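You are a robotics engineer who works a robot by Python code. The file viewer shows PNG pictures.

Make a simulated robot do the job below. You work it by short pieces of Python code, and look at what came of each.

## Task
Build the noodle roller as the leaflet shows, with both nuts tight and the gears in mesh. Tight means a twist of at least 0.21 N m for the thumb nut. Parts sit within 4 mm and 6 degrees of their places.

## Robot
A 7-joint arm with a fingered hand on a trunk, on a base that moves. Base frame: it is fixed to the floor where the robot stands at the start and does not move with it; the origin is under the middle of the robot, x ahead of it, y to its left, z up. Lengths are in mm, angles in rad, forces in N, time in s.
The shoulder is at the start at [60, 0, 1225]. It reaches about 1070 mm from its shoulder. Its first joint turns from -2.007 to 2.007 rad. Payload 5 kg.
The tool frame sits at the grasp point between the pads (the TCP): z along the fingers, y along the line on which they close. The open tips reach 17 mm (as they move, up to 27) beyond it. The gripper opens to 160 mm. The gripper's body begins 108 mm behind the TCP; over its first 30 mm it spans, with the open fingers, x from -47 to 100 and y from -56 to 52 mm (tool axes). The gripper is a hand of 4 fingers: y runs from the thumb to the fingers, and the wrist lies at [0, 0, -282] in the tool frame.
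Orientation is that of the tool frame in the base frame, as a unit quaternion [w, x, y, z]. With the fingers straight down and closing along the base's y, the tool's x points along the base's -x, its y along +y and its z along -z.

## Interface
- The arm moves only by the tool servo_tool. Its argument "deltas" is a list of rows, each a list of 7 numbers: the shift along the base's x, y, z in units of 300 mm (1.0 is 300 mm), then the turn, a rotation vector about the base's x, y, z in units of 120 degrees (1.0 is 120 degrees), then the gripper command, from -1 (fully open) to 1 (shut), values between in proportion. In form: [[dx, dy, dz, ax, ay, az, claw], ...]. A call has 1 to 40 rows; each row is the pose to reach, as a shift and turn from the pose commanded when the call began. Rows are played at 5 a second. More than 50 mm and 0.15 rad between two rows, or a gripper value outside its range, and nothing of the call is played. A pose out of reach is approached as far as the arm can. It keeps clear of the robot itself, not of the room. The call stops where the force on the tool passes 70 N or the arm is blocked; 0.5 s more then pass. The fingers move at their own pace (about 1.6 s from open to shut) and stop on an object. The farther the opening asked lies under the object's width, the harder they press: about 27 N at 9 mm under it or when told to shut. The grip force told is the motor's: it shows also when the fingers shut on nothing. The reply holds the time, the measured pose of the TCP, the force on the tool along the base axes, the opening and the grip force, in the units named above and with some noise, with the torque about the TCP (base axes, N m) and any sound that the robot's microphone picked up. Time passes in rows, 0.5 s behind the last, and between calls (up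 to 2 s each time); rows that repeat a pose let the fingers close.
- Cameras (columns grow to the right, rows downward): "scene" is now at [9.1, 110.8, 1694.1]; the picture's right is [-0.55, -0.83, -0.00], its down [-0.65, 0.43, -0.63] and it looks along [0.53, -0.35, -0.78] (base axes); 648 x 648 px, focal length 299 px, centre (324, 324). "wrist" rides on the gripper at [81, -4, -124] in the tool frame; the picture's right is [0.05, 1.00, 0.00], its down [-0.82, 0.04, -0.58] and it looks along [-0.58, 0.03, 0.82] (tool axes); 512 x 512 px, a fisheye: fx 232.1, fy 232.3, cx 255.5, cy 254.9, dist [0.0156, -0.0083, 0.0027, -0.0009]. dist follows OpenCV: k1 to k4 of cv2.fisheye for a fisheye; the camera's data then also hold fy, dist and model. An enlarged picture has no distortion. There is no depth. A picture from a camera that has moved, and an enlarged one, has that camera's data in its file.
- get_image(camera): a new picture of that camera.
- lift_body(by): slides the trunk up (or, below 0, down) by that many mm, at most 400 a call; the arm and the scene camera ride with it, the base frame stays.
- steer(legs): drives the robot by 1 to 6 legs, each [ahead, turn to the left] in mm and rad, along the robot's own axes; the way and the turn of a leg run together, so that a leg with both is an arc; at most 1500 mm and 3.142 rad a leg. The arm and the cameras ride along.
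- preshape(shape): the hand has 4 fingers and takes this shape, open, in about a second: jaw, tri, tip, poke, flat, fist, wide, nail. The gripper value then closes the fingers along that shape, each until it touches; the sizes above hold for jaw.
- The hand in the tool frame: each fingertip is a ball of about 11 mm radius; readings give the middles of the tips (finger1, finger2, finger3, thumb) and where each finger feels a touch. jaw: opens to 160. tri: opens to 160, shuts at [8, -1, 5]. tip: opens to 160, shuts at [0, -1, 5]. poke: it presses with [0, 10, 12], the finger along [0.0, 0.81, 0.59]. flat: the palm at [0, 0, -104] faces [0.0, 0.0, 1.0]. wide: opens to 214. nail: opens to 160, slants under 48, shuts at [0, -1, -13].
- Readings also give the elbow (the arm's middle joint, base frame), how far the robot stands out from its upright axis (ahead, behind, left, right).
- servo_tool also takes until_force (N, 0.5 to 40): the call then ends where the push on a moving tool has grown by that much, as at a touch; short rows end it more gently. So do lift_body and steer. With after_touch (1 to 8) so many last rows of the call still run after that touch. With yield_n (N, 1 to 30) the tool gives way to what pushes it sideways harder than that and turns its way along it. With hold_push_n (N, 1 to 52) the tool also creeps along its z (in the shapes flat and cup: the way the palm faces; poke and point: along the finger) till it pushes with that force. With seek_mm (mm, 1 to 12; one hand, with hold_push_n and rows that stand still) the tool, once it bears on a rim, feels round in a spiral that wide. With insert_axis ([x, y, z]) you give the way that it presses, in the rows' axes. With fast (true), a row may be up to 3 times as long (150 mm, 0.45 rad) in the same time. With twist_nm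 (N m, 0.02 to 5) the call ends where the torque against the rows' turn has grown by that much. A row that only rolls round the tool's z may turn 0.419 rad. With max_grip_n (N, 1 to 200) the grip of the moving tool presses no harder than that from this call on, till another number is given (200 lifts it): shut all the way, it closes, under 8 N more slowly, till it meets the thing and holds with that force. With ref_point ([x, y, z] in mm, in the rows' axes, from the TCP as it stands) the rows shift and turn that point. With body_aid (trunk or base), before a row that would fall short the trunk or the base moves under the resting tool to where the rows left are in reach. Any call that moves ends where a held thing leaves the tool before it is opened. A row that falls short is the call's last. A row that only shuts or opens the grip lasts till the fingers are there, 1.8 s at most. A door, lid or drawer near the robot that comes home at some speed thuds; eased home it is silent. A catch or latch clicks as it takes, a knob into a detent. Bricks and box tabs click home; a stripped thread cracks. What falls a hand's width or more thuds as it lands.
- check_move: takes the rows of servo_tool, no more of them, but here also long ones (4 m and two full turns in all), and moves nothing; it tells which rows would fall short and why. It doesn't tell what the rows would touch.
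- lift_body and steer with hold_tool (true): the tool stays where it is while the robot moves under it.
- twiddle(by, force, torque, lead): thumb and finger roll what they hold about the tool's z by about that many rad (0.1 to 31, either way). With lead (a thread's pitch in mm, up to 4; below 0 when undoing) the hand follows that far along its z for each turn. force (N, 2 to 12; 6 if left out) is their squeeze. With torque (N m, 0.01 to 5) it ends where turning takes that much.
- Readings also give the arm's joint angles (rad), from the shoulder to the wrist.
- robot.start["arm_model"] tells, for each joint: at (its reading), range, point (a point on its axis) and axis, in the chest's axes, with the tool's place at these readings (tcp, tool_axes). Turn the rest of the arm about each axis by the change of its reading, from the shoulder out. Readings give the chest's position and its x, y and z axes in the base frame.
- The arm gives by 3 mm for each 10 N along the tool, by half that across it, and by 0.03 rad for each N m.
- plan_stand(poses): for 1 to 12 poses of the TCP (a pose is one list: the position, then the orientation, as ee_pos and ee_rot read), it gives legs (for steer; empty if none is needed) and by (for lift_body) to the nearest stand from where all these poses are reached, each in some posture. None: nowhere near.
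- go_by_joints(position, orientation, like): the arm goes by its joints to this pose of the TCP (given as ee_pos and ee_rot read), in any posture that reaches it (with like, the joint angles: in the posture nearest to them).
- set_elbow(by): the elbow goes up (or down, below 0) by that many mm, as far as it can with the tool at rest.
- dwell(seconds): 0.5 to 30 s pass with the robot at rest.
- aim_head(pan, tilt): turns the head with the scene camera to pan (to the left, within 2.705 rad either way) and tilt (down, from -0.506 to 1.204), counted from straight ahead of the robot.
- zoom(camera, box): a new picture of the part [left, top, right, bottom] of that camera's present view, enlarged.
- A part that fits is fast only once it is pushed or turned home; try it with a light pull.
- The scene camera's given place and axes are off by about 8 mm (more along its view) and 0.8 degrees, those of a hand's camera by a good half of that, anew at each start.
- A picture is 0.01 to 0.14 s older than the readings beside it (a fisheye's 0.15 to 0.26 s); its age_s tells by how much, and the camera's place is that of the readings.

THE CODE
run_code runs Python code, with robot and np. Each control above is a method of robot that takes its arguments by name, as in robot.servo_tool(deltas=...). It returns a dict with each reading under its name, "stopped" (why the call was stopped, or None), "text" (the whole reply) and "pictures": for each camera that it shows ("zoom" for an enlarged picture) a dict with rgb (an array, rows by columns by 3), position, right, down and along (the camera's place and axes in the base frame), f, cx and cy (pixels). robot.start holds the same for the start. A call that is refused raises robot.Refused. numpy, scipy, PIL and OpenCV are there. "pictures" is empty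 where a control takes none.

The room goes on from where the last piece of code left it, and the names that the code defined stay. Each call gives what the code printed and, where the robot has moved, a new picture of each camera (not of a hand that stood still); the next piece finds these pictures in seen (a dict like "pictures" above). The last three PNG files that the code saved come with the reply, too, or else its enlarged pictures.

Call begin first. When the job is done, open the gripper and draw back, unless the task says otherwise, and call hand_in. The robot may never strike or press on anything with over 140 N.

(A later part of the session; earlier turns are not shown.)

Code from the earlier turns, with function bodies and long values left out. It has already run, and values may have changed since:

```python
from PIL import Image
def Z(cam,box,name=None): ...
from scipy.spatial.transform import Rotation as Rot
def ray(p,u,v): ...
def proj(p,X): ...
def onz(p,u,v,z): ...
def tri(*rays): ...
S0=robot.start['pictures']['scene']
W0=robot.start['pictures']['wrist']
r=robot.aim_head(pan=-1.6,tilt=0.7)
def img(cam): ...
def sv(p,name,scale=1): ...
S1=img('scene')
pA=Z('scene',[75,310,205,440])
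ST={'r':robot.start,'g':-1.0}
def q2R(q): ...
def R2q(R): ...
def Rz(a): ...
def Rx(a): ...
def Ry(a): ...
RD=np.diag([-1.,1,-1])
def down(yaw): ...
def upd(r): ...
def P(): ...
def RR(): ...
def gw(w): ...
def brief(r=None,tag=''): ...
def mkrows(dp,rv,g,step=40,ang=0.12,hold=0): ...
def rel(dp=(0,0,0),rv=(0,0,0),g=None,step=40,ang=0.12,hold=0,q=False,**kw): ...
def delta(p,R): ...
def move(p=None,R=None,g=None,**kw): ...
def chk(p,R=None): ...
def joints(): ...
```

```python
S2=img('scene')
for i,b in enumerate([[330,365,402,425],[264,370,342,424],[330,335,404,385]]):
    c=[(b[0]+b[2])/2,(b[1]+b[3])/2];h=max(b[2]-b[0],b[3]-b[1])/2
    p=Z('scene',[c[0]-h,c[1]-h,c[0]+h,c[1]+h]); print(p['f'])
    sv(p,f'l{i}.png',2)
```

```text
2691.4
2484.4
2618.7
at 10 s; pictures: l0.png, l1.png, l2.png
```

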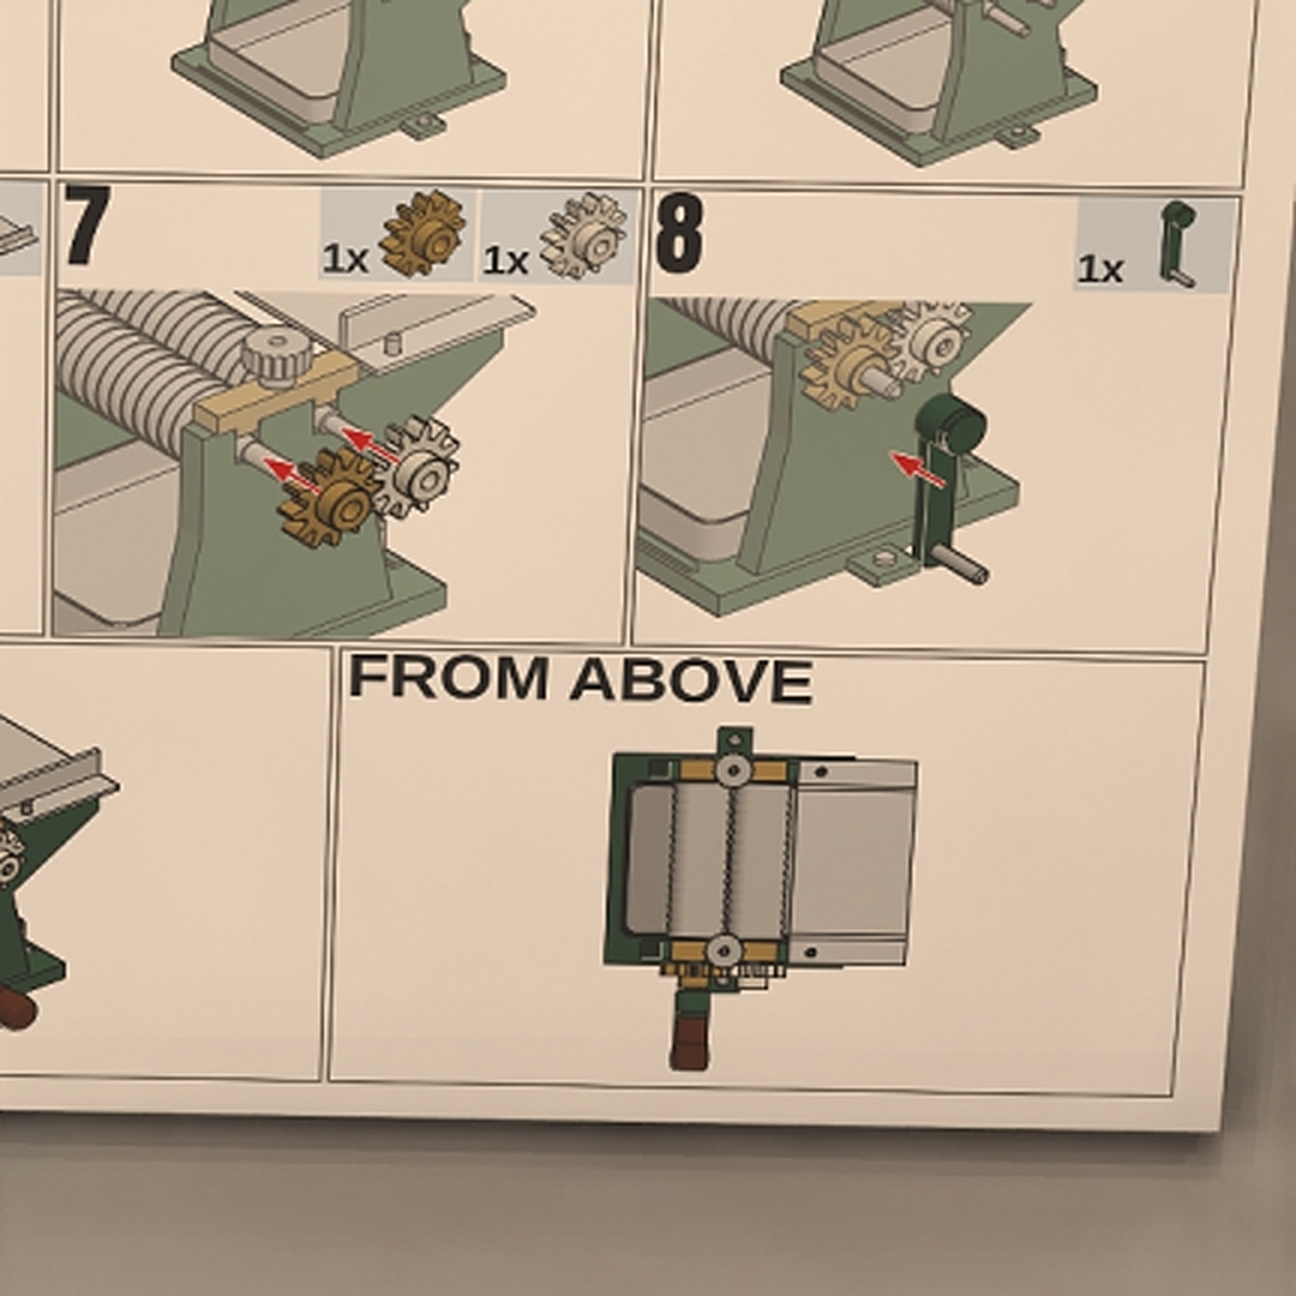

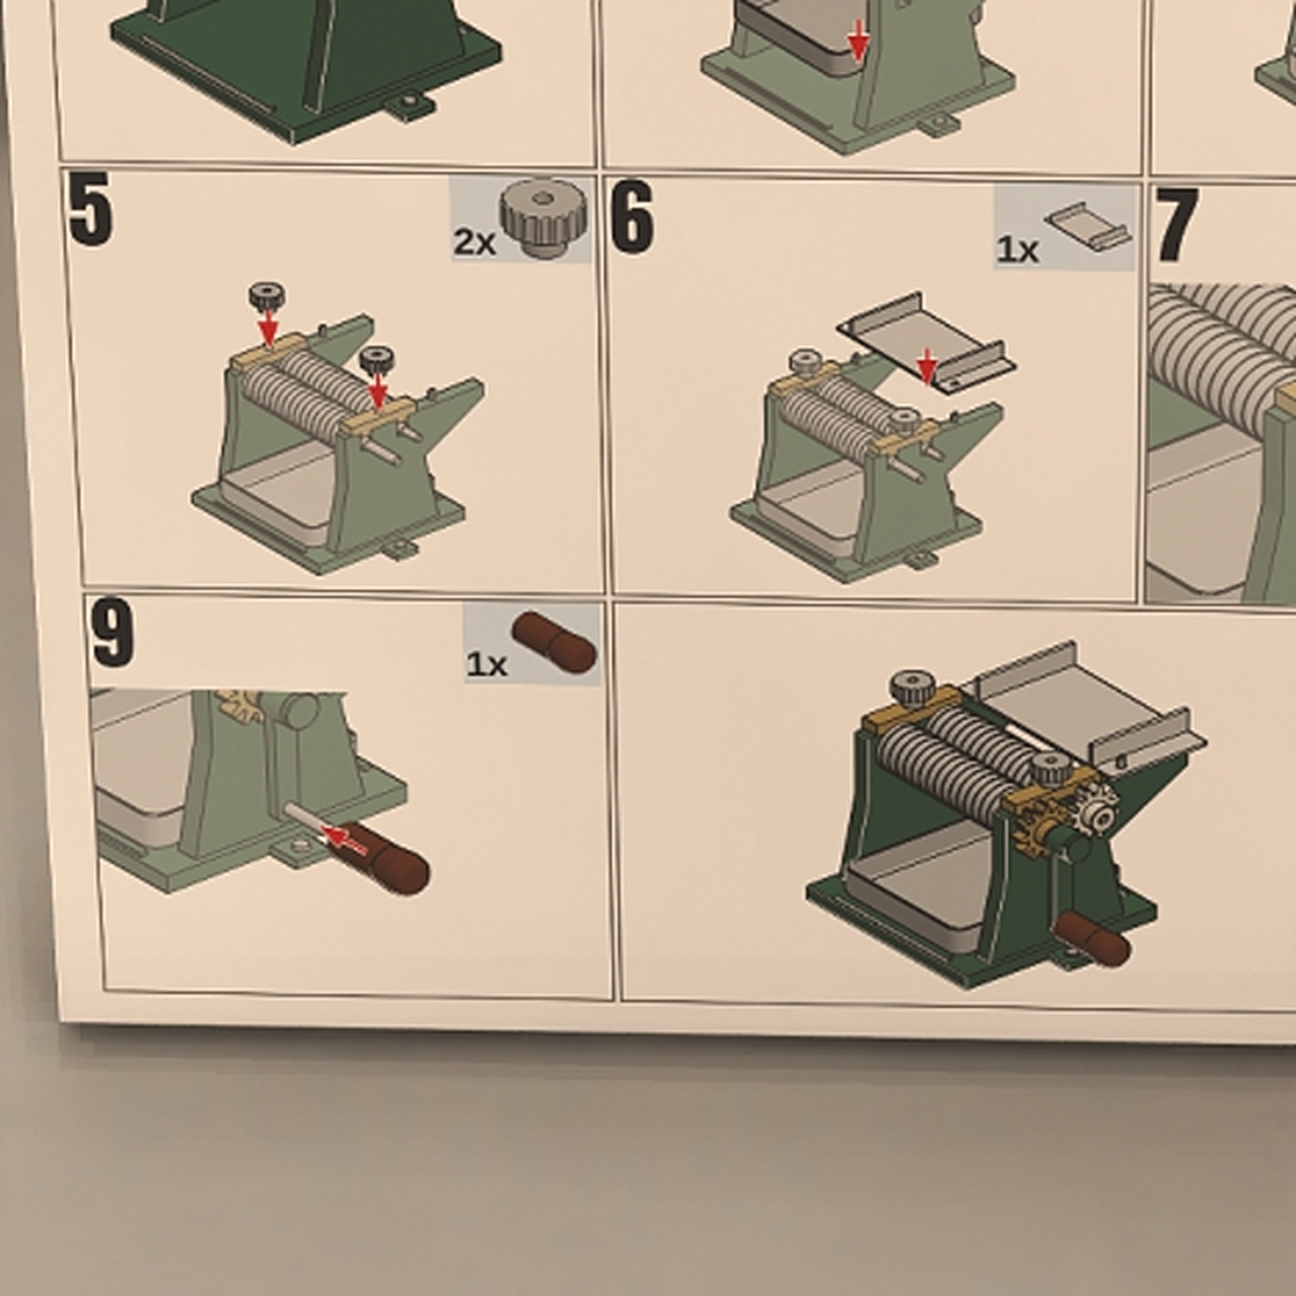

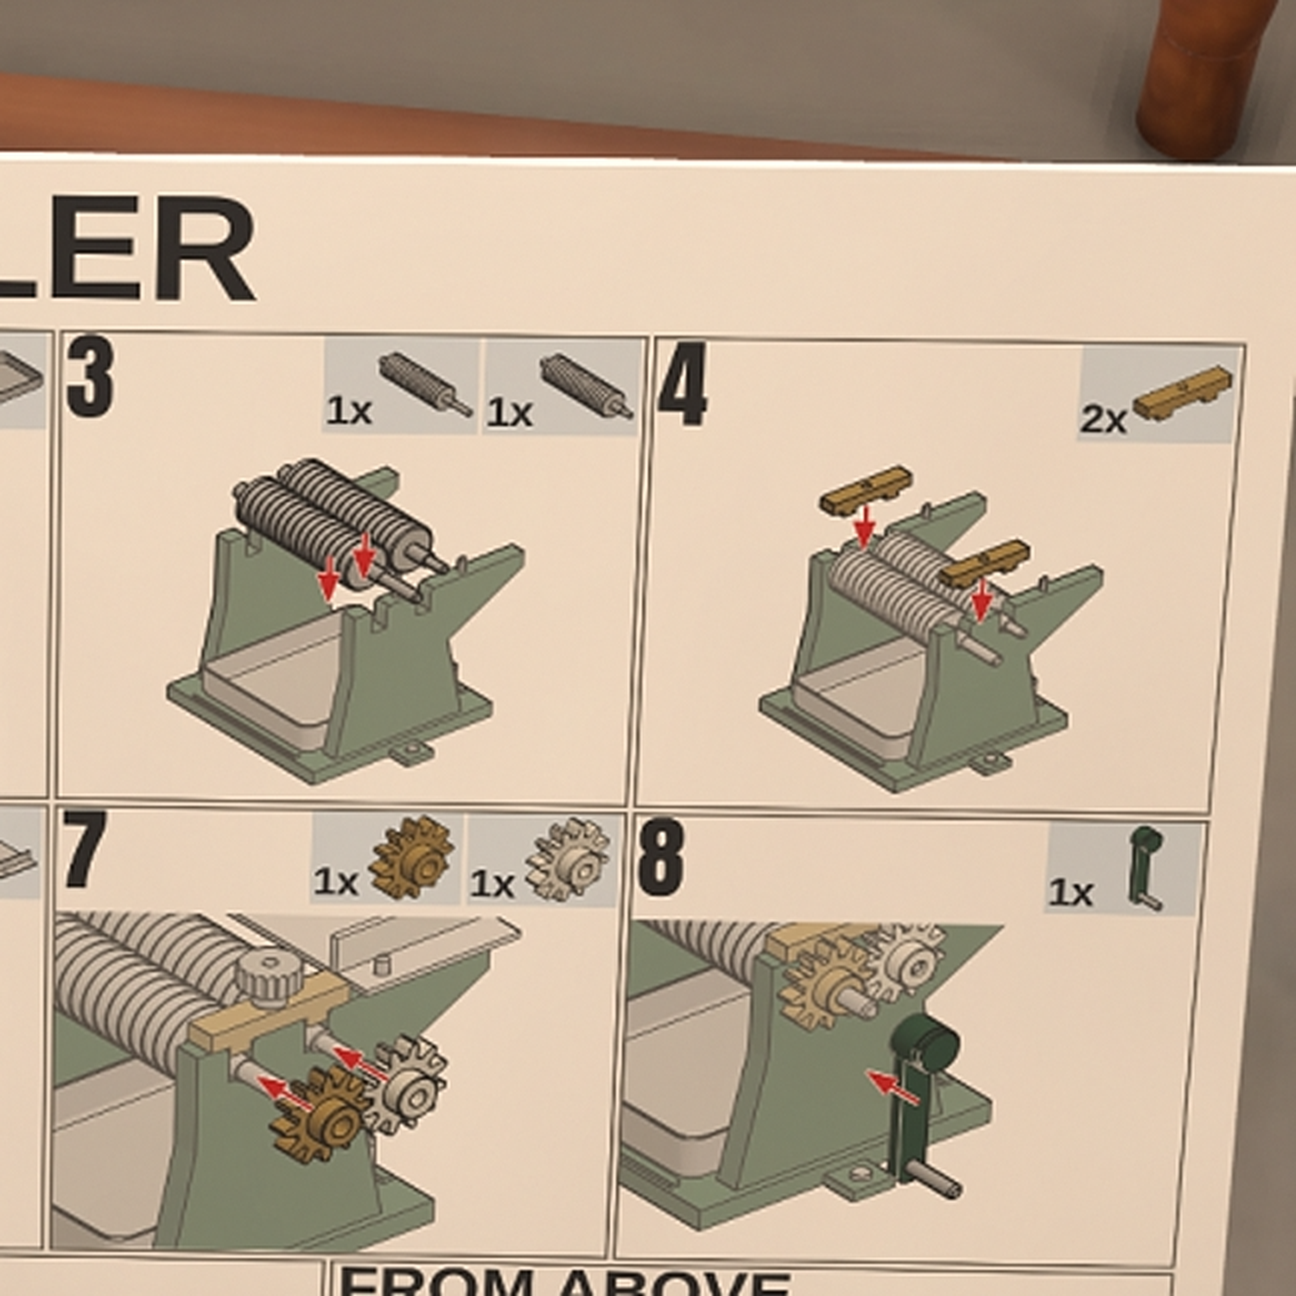

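```python
AM=robot.start['arm_model']
def fk(qs,full=False):
    T=np.eye(4); pts=[]
    for i in range(7):
        a=np.array(AM['axis'][i]);a=a/np.linalg.norm(a);p=np.array(AM['point'][i])
        pts.append((T@np.r_[p,1])[:3])
        R=Rot.from_rotvec(a*(qs[i]-AM['at'][i])).as_matrix()
        M=np.eye(4);M[:3,:3]=R;M[:3,3]=p-R@p
        T=T@M
    tcp=(T@np.r_[AM['tcp'],1])[:3]; Rt=T[:3,:3]@np.array(AM['tool_axes']).T
    return (tcp,Rt,np.array(pts)) if full else (tcp,Rt)
print(fk([0]*7,True))
print('dining corner',onz(S1,522,395,750), onz(S1,600,600,750))
chk([400,-250,1150],down(90))
move([400,-250,1150],down(90)); joints()
```

```text
(array([  59.866,    0.155, 1061.915]), array([[ 0., -1., -0.],
       [ 1.,  0.,  0.],
       [-0., -0.,  1.]]), array([[ 60.   ,   0.1  , -99.9  ],
       [ 60.004,   0.101,   0.1  ],
       [ 60.003,   0.094, 116.109],
       [ 99.52 ,   0.13 , 386.996],
       [ 59.983,   0.116, 512.795],
       [ 59.941,   0.143, 780.115],
       [ 59.938,   0.137, 850.115]]))
dining corner [-854.958 -623.917  750.   ] [-723.128  -37.084  750.   ]
chk every row is in reach
fingertips at the last pose, as now bent (base frame): [[309.0, -280.0, 1143.0], [309.0, -250.0, 1143.0], [309.0, -220.0, 1143.0], [491.0, -250.0, 1146.0]]
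 t 13.0 p [398.3, -247.9, 1149.0] q [-0.001, -0.706, 0.708, -0.001] F [0.4, 0.4, 1.0] T [0.04, -0.06, 0.03] w 160.0 gf 0.0 | stop: None | joints allow a turn about the tool's z of: [2.793, -5.061]
J [-0.661, 0.389, -1.501, 2.065, 0.084, 1.279, 1.742] elbow [204.3, 59.6, 1579.9] trunk [-834.0, 156.0] xy [-0.1, 3.1, 0.004] out [507.0, 302.0, 345.0, 354.0]
at 13 s; pictures: scene, wrist
```

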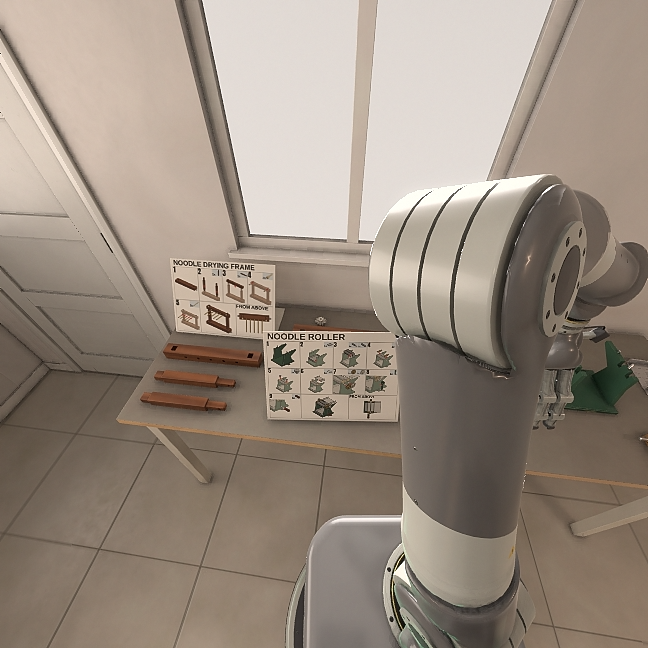

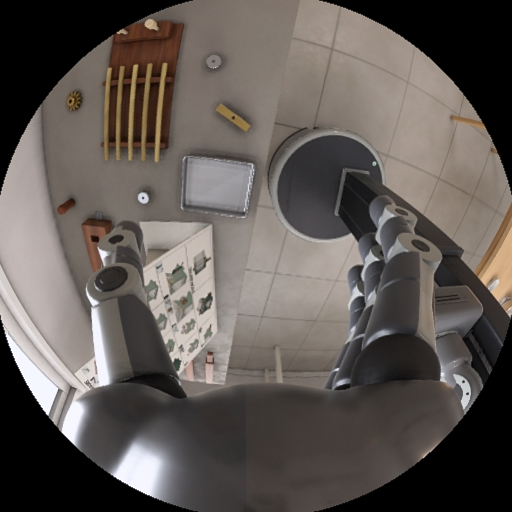

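```python
W1=img('wrist')
r=upd(robot.steer(legs=[[0,-1.693],[680,0],[0,1.571],[60,0]])); brief(); joints()
print(r['chest position'],r['chest axes'])
robot.aim_head(pan=-0.3,tilt=0.95)
```

```text
t 25.2 p [388.5, -953.1, 1149.7] q [0.001, -0.684, 0.729, -0.003] F [0.0, 0.3, 0.6] T [-0.02, -0.07, 0.0] w 160.0 gf 0.1 | stop: None | 
J [-0.658, 0.386, -1.497, 2.065, 0.084, 1.279, 1.735] elbow [216.2, -631.8, 1580.9] trunk [-834.0, 156.0] xy [10.1, -679.3, -0.062] out [506.0, 302.0, 345.0, 355.0]
[6.6, -679.6, 1224.4] [[0.9979, -0.0654, 0.0013], [0.0654, 0.9979, -0.0001], [-0.0013, 0.0001, 1.0]]
at 26 s; pictures: scene, wrist
```

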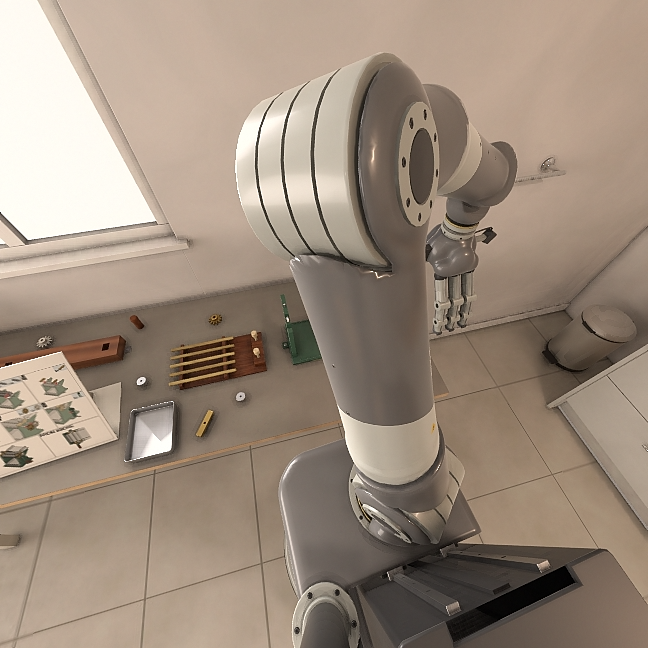

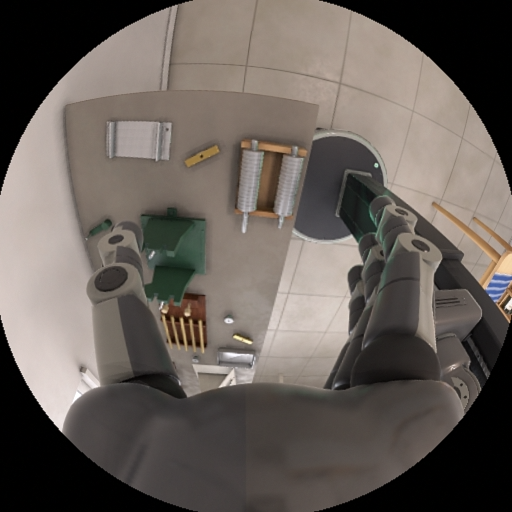

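```python
CAL={'wrist':np.zeros(6),'scene':np.zeros(6)}
def camR(p): 
    M=np.stack([p['right'],p['down'],p['along']],1)
    u,s,vt=np.linalg.svd(M); return u@vt
def corr(p,cal=None):
    cal=CAL[p['cam']] if cal is None else cal
    R0=p['R0']; W=R0@Rot.from_rotvec(cal[3:]).as_matrix()@R0.T
    q=dict(p); raw=p['raw']
    q['position']=raw['position']+R0@cal[:3]
    for k in ['right','down','along']: q[k]=W@raw[k]
    return q
def wrap(p,cam,R0):
    p=dict(p); p['cam']=cam; p['R0']=R0
    p['raw']={k:np.array(p[k],float) for k in ['position','right','down','along']}
    p['tp']=P(); p['tR']=RR()
    return corr(p)
def full(cam='wrist'):
    p=img(cam); return wrap(p,cam,camR(p))
def zbox(F,u,v,h):
    n=F['rgb'].shape[0]
    u=float(np.clip(u,h,n-h));v=float(np.clip(v,h,n-h))
    p=robot.zoom(camera=F['cam'],box=[int(round(u-h)),int(round(v-h)),int(round(u-h))+int(2*h),int(round(v-h))+int(2*h)])['pictures']['zoom']
    return wrap(p,F['cam'],F['R0'])
def look(X,h=45,cam='wrist',F=None):
    F=F or full(cam); u,v=proj(F,X); return zbox(F,u,v,h)
def goto(p,R=None,g=None,tol=0.7,n=2,**kw):
    r=move(p,R,g,q=True,hold=1,**kw)
    for i in range(n):
        if r['stopped']: break
        dp,rv=delta(p,R)
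        if np.linalg.norm(dp)<tol and np.linalg.norm(rv)<0.005: break
        r=rel(dp,rv,q=True,hold=1,**kw)
    brief(r); return r
V=[]
def survey(targets,h=60):
    upd(robot.dwell(seconds=0.5))
    F=full(); d={'F':F}
    for k,X in targets.items(): d[k]=look(X,h,F=F)
    V.append(d); return d
TG={'frame':[600,-745,850],'roll':[383,-950,790],'chute':[620,-1020,760]}
for p,yaw in [([480,-880,1060],90),([480,-900,1060],135),([480,-880,1060],180),([500,-880,1060],225),([520,-880,1060],270)]:
    goto(p,down(yaw)); joints(); survey(TG)
def mosaic(ps,name,cols=3,scale=1):
    ims=[(p['rgb'] if isinstance(p,dict) else p) for p in ps]
    H=max(i.shape[0] for i in ims);Wd=max(i.shape[1] for i in ims)
    rows=(len(ims)+cols-1)//cols
    M=np.zeros((rows*H,cols*Wd,3),np.uint8)
    for i,a in enumerate(ims): M[(i//cols)*H:(i//cols)*H+a.shape[0],(i%cols)*Wd:(i%cols)*Wd+a.shape[1]]=a
    sv(M,name,scale)
mosaic([v['frame'] for v in V],'l0.png');mosaic([v['roll'] for v in V],'l1.png');mosaic([v['chute'] for v in V],'l2.png')
```

```text
t 28.9 p [479.0, -878.3, 1061.8] q [-0.001, -0.706, 0.708, 0.0] F [-0.2, -0.4, 0.1] T [-0.02, 0.01, 0.02] w 160.0 gf 0.1 | stop: None | joints allow a turn about the tool's z of: [2.618, -5.411]
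J [-0.607, 0.595, -1.213, 2.058, 0.374, 1.143, 1.798] elbow [282.1, -597.0, 1538.8] trunk [-834.0, 156.0] xy [10.1, -679.3, -0.062] out [592.0, 302.0, 345.0, 345.0]
 t 32.2 p [479.7, -901.7, 1060.8] q [0.0, 0.923, -0.385, -0.001] F [0.0, 0.8, -0.3] T [0.0, 0.02, -0.01] w 160.0 gf 0.1 | stop: None | joints allow a turn about the tool's z of: [3.491, -4.712]
J [-0.401, 0.483, -0.986, 2.019, 0.225, 1.068, 1.145] elbow [264.0, -648.2, 1555.9] trunk [-834.0, 156.0] xy [10.1, -679.3, -0.062] out [576.0, 302.0, 345.0, 345.0]
 t 35.6 p [479.7, -879.5, 1060.0] q [0.001, 1.0, -0.002, 0.004] F [0.1, 0.1, 0.5] T [0.01, -0.04, 0.02] w 160.0 gf 0.0 | stop: None | joints allow a turn about the tool's z of: [4.189, -3.84]
J [-0.307, 0.372, -0.791, 2.059, 0.096, 0.981, 0.555] elbow [236.7, -673.9, 1576.3] trunk [-834.0, 156.0] xy [10.1, -679.3, -0.062] out [590.0, 302.0, 345.0, 345.0]
 t 39.2 p [498.4, -879.8, 1060.9] q [0.003, 0.924, 0.383, 0.003] F [-1.1, -0.1, -0.5] T [-0.03, -0.03, -0.01] w 160.0 gf 0.0 | stop: None | joints allow a turn about the tool's z of: [4.887, -3.142]
J [-0.143, 0.365, -0.586, 2.004, 0.003, 0.984, -0.134] elbow [238.0, -692.7, 1574.4] trunk [-834.0, 156.0] xy [10.1, -679.3, -0.062] out [607.0, 302.0, 345.0, 345.0]
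 t 42.5 p [519.7, -881.6, 1059.9] q [0.0, 0.707, 0.707, -0.001] F [0.0, -0.4, -0.7] T [-0.01, 0.0, -0.03] w 160.0 gf 0.0 | stop: None | joints allow a turn about the tool's z of: [5.585, -2.443]
J [0.012, 0.382, -0.394, 1.939, -0.077, 1.0, -0.84] elbow [245.2, -711.4, 1569.2] trunk [-834.0, 156.0] xy [10.1, -679.3, -0.062] out [629.0, 302.0, 345.0, 345.0]
at 43 s; pictures: scene, wrist, l0.png, l1.png, l2.png
```

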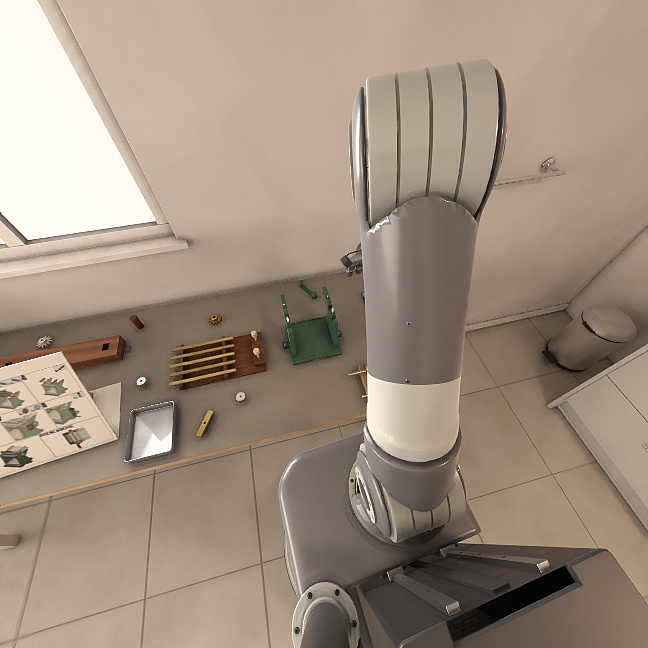

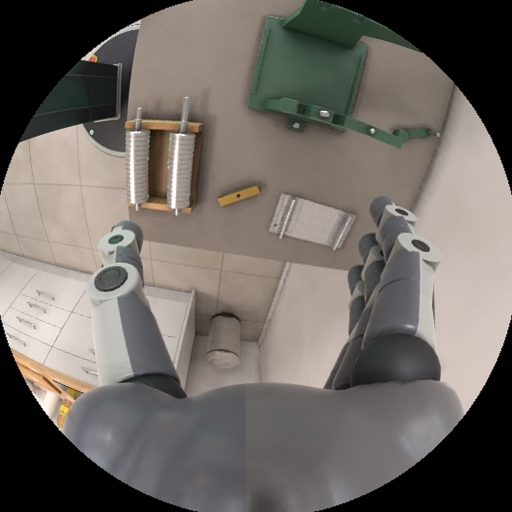

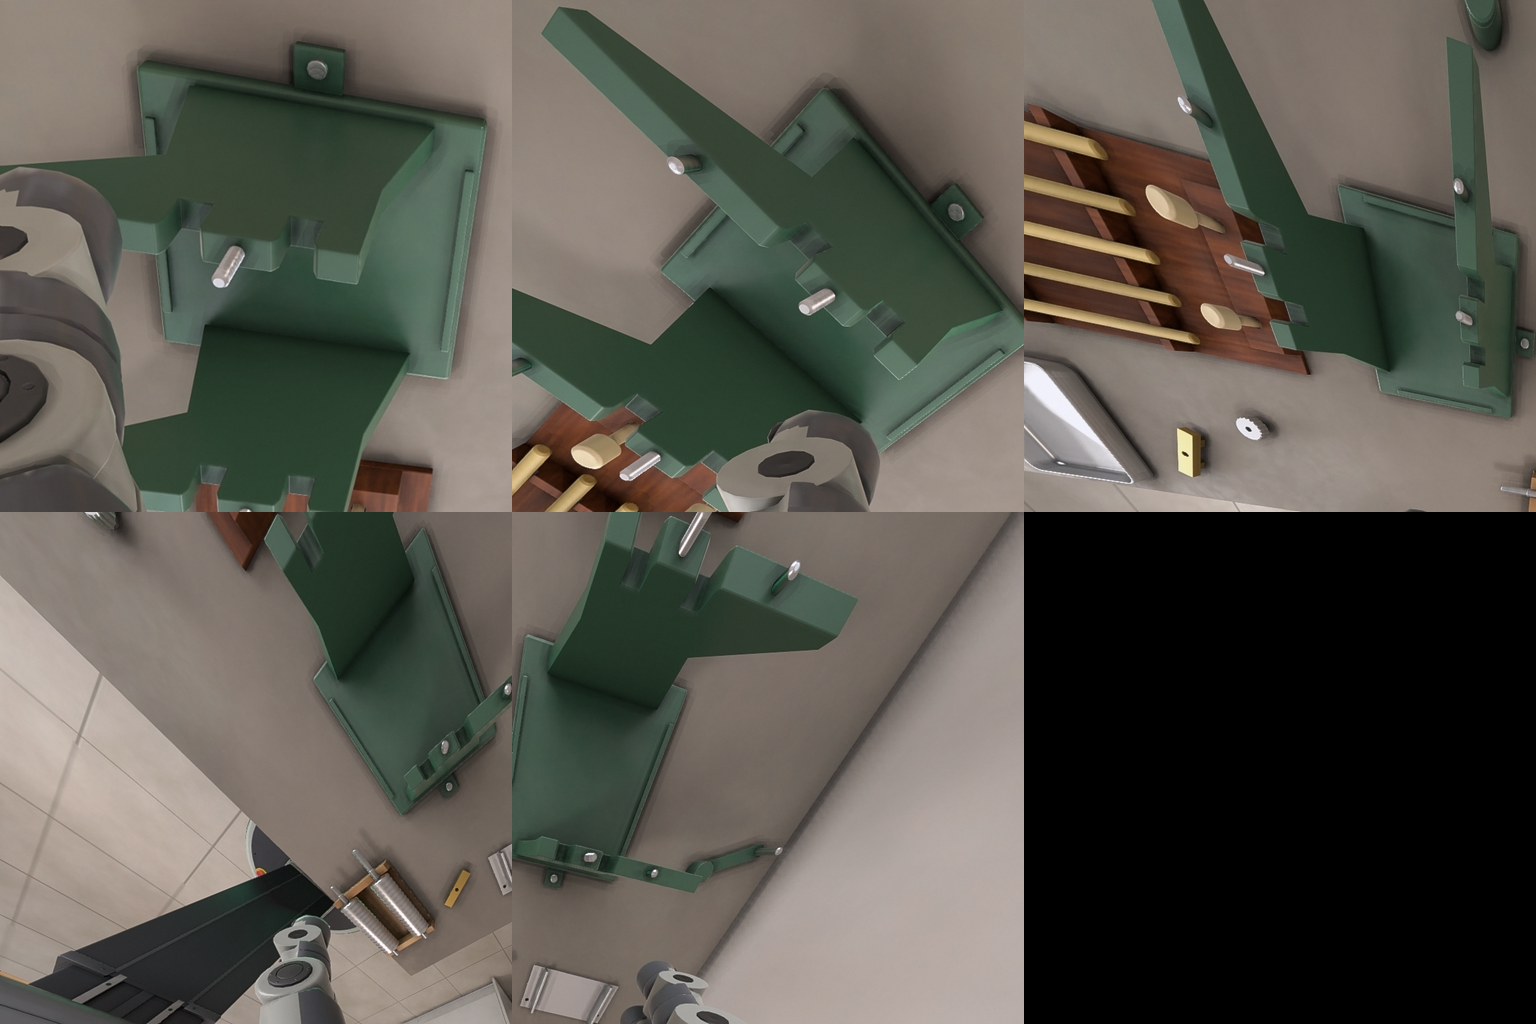

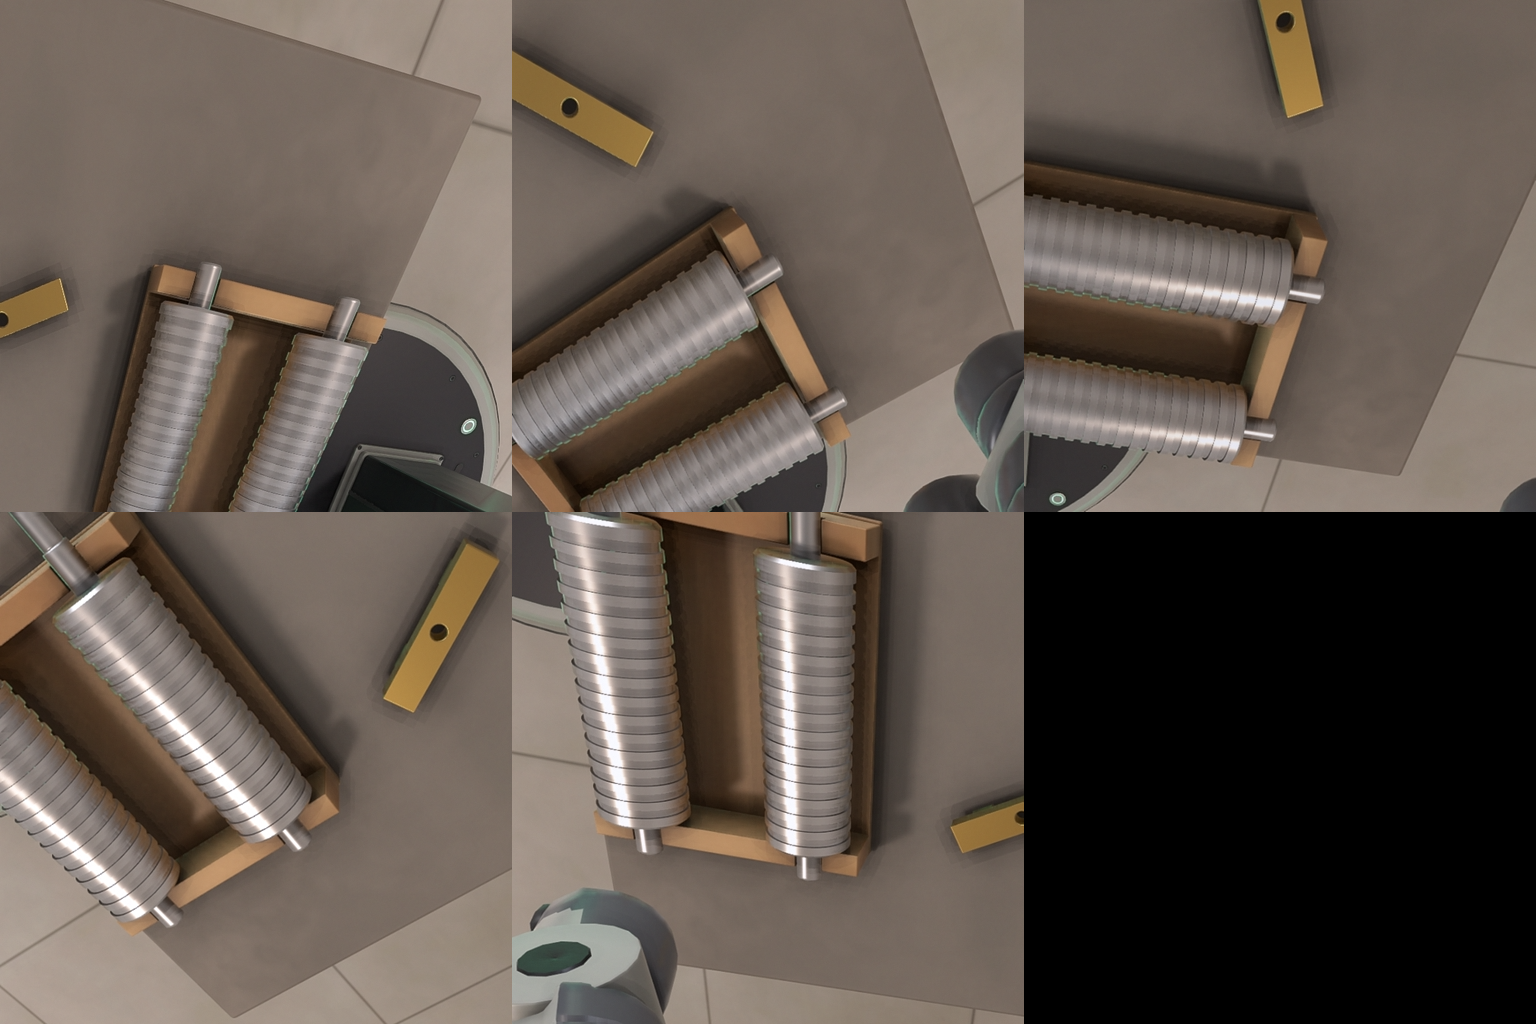

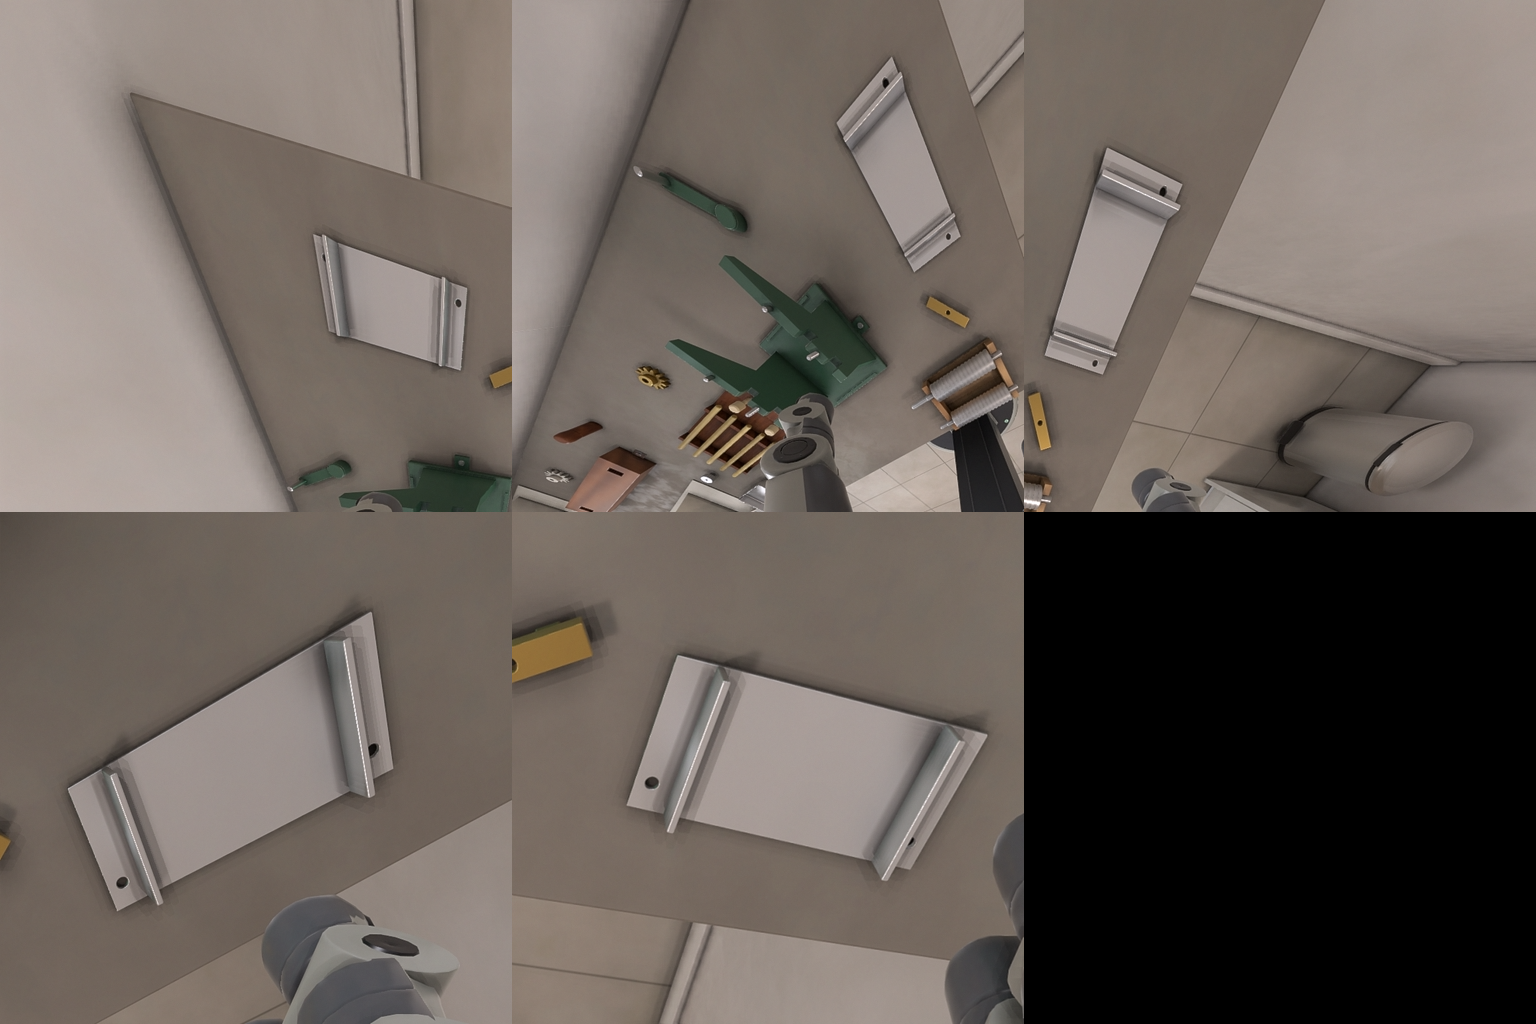

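```python
from scipy.optimize import least_squares
def mo(key,lst,V=V,base=0):
    out=[]
    for (u,v) in lst:
        i=int(u//512)+3*int(v//512)
        out.append((V[base+i][key],u%512,v%512))
    return out
OBS={
'caphole':mo('roll',[(3,319),(570,106),(1285,21),(438,632),(1021,817)]),
'tcorner':mo('roll',[(481,97),(1400,474),(234,1017)]),
'chole1':mo('chute',[(458.5,303),(948,237),(1095,363),(122,882),(651.5,782.5)]),
'cA':mo('chute',[(461,370),(913,271),(1046,356),(69,789),(678,657)]),
'cB':mo('chute',[(467,287),(960,237),(1102,374),(117,910),(627,805)]),
'cC':mo('chute',[(329,332),(837,123),(1107,148),(371,613),(987,734)]),
'cD':mo('chute',[(314,235),(892,57),(1181,185),(393,768),(909,869)]),
'lugR':mo('frame',[(317,69),(956,212),(1525,343),(449,786),(554,878)]),
'studR':mo('frame',[(220,283),(806,308),(1460,316),(444,747),(590,858)]),
'pinR':mo('frame',[(675,166),(1459,187),(508,689),(655,873)]),
'studL':mo('frame',[(626,474),(1227,260)]),
'pinL':mo('frame',[(1184,104),(794,570)]),
'crankpin':mo('chute',[(290,489),(638,172)])+mo('frame',[(779,851)]),
}
def BA(OBS,cams=('wrist',),verbose=True):
    names=list(OBS)
    X0=[tri(*[ray(corr(p),u,v) for p,u,v in OBS[n]])[0] for n in names]
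    nc=len(cams)
    def res(x,detail=False):
        cal=dict(CAL); 
        for i,c in enumerate(cams): cal[c]=x[6*i:6*i+6]*np.array([1,1,1,.001,.001,.001])
        out=[];D={}
        for j,n in enumerate(names):
            X=x[6*nc+3*j:6*nc+3*j+3];D[n]=[]
            for p,u,v in OBS[n]:
                q=corr(p,cal[p['cam']]); o,d=ray(q,u,v)
                e=np.cross(X-o,d); s=1/max(0.5,np.linalg.norm(X-o)/700)
                out+=list(e*s);D[n].append(round(float(np.linalg.norm(e)),1))
        for i,c in enumerate(cams): out+=list(x[6*i:6*i+6]/np.array([5,5,5,10,10,10]))
        return D if detail else np.array(out)
    x0=np.r_[np.concatenate([CAL[c]*np.array([1,1,1,1000,1000,1000]) for c in cams]),np.concatenate(X0)]
    s=least_squares(res,x0,loss='soft_l1',f_scale=1.5)
    cov=np.linalg.inv(s.jac.T@s.jac)
    D=res(s.x,True)
    for i,c in enumerate(cams):
        CAL[c]=s.x[6*i:6*i+6]*np.array([1,1,1,.001,.001,.001]); print(c,s.x[6*i:6*i+6],'sd',np.sqrt(np.diag(cov))[6*i:6*i+6])
    PT={n:s.x[6*nc+3*j:6*nc+3*j+3] for j,n in enumerate(names)}
    if verbose:
        for n in names: print(n,PT[n].round(1),D[n])
    return PT
for n in OBS: print(n,tri(*[ray(p,u,v) for p,u,v in OBS[n]]))
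PT=BA(OBS)
```

```text
caphole (array([ 497.199, -944.345,  803.418]), [4.6, 4.0, 3.0, 4.0, 4.0])
tcorner (array([  263.798, -1047.018,   787.677]), [5.3, 2.6, 5.1])
chole1 (array([  568.222, -1005.81 ,   792.115]), [4.9, 3.7, 2.8, 3.7, 3.9])
cA (array([ 573.413, -940.827,  794.117]), [4.1, 5.5, 2.0, 3.5, 3.9])
cB (array([  556.98 , -1019.075,   791.53 ]), [5.5, 3.5, 3.5, 3.8, 3.7])
cC (array([ 726.488, -972.214,  793.872]), [5.3, 4.0, 2.9, 3.8, 4.8])
cD (array([  710.505, -1050.71 ,   792.453]), [5.2, 4.2, 3.7, 3.4, 4.6])
lugR (array([ 585.666, -817.516,  796.753]), [5.1, 3.5, 2.3, 3.7, 3.9])
studR (array([ 587.602, -795.69 ,  943.462]), [3.8, 3.3, 2.0, 3.2, 4.4])
pinR (array([ 646.93 , -802.967,  934.101]), [3.6, 1.2, 1.7, 2.4])
studL (array([ 611.062, -645.909,  936.817]), [2.1, 2.1])
pinL (array([ 663.135, -666.748,  938.474]), [2.5, 2.5])
crankpin (array([ 843.817, -776.629,  829.948]), [3.9, 3.7, 6.6])
wrist [ -0.92    0.781  -0.936   1.465  23.258 -19.082] sd [0.82  2.965 4.215 2.134 4.715 6.714]
caphole [ 498.9 -947.1  799.5] [0.5, 0.4, 0.8, 1.6, 0.5]
tcorner [  266.  -1057.9   785.3] [0.1, 1.3, 1.3]
chole1 [  572.7 -1007.4   787.9] [0.5, 0.4, 0.5, 1.5, 0.7]
cA [ 575.8 -941.3  791. ] [1.4, 2.1, 0.8, 0.8, 1.1]
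cB [  561.6 -1021.1   787.5] [1.2, 0.8, 1.2, 1.4, 0.9]
cC [ 732.3 -968.7  789.5] [0.7, 0.8, 0.5, 1.8, 1.1]
cD [  718.9 -1049.2   787.4] [0.2, 0.6, 1.2, 1.7, 0.4]
lugR [ 584.7 -816.1  792.4] [0.4, 0.3, 0.3, 0.7, 0.8]
studR [ 585.7 -793.9  942.2] [0.3, 0.4, 1.0, 0.9, 0.9]
pinR [ 646.3 -800.1  933.5] [0.3, 0.4, 0.7, 0.8]
studL [ 603.8 -641.6  932.5] [0.5, 0.4]
pinL [ 660.2 -661.5  936.8] [0.1, 0.1]
crankpin [ 844.1 -765.6  825.3] [0.6, 0.7, 0.3]
at 43 s; pictures: none, as the robot has not moved
```

```python
V2=[]
def survey2(targets,h=45,store=V2):
    upd(robot.dwell(seconds=0.5))
    F=full(); d={'F':F}
    for k,X in targets.items(): d[k]=look(X,h,F=F)
    store.append(d); return d
TG2={'cap':PT['caphole'],'ch':PT['chole1']}
poses=[([520,-960,960],down(270)),([520,-960,960],Rx(25)@down(240)),([520,-960,960],Ry(-30)@down(200)),([510,-960,930],Ry(20)@down(180)),([520,-960,940],Rx(30)@down(150)),([520,-970,900],down(120)),([520,-950,960],Rx(-15)@Ry(-20)@down(100)),([520,-970,900],down(200)),([520,-970,1060],Ry(-25)@down(180))]
goto([520,-960,1060],down(270))
for p,R in poses:
    r=goto(p,R); 
    if r['stopped']: break
    survey2(TG2)
mosaic([v['cap'] for v in V2],'l0.png');mosaic([v['ch'] for v in V2],'l1.png')
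```

```text
t 45.1 p [522.9, -959.2, 1059.2] q [0.0, 0.707, 0.707, -0.001] F [-0.2, 0.3, 0.5] T [-0.01, 0.01, 0.01] w 160.0 gf 0.0 | stop: None | joints allow a turn about the tool's z of: [5.76, -2.618]
 t 47.4 p [520.6, -957.7, 958.9] q [-0.003, 0.707, 0.707, -0.001] F [1.4, 0.0, 0.2] T [0.02, -0.01, 0.0] w 160.0 gf 0.2 | stop: None | joints allow a turn about the tool's z of: [5.411, -2.793]
 t 51.2 p [518.5, -960.0, 960.0] q [-0.188, 0.846, 0.486, 0.109] F [0.2, -1.3, -0.7] T [0.01, -0.02, 0.02] w 160.0 gf 0.0 | stop: None | joints allow a turn about the tool's z of: [5.236, -2.793]
 t 55.3 p [518.9, -959.6, 959.0] q [0.043, 0.951, 0.169, 0.255] F [0.7, 0.2, 0.2] T [0.0, -0.01, -0.02] w 160.0 gf 0.1 | stop: None | joints allow a turn about the tool's z of: [4.014, -1.92]
 t 58.8 p [509.4, -960.6, 930.5] q [0.0, 0.985, 0.001, -0.173] F [-0.6, 0.4, -0.4] T [0.01, 0.01, -0.01] w 160.0 gf 0.0 | stop: None | joints allow a turn about the tool's z of: [3.84, -4.014]
 t 62.2 p [519.9, -961.0, 940.4] q [-0.25, 0.933, -0.248, -0.068] F [-0.1, 1.1, -0.2] T [0.01, -0.02, 0.0] w 160.0 gf 0.1 | stop: None | joints allow a turn about the tool's z of: [3.665, -4.363]
 t 65.8 p [519.2, -969.1, 900.6] q [0.001, 0.866, -0.501, -0.001] F [0.4, 0.4, -0.2] T [0.03, -0.01, 0.02] w 160.0 gf 0.0 | stop: None | joints allow a turn about the tool's z of: [2.443, -5.411]
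 t 68.9 p [522.4, -948.8, 958.8] q [-0.009, 0.763, -0.609, 0.215] F [0.1, 0.0, 0.1] T [-0.01, -0.01, -0.02] w 160.0 gf 0.1 | stop: None | joints allow a turn about the tool's z of: [2.094, -3.84]
 t 74.3 p [521.2, -970.4, 900.7] q [0.0, 0.985, 0.172, 0.002] F [-0.2, -0.8, 0.3] T [0.0, -0.04, -0.03] w 160.0 gf 0.1 | stop: None | joints allow a turn about the tool's z of: [3.84, -4.014]
 t 77.9 p [521.6, -966.7, 1061.2] q [0.0, 0.977, -0.005, 0.215] F [-0.4, -0.1, 0.3] T [-0.01, 0.03, -0.03] w 160.0 gf 0.1 | stop: None | joints allow a turn about the tool's z of: [3.665, -4.538]
at 78 s; pictures: scene, wrist, l0.png, l1.png
```

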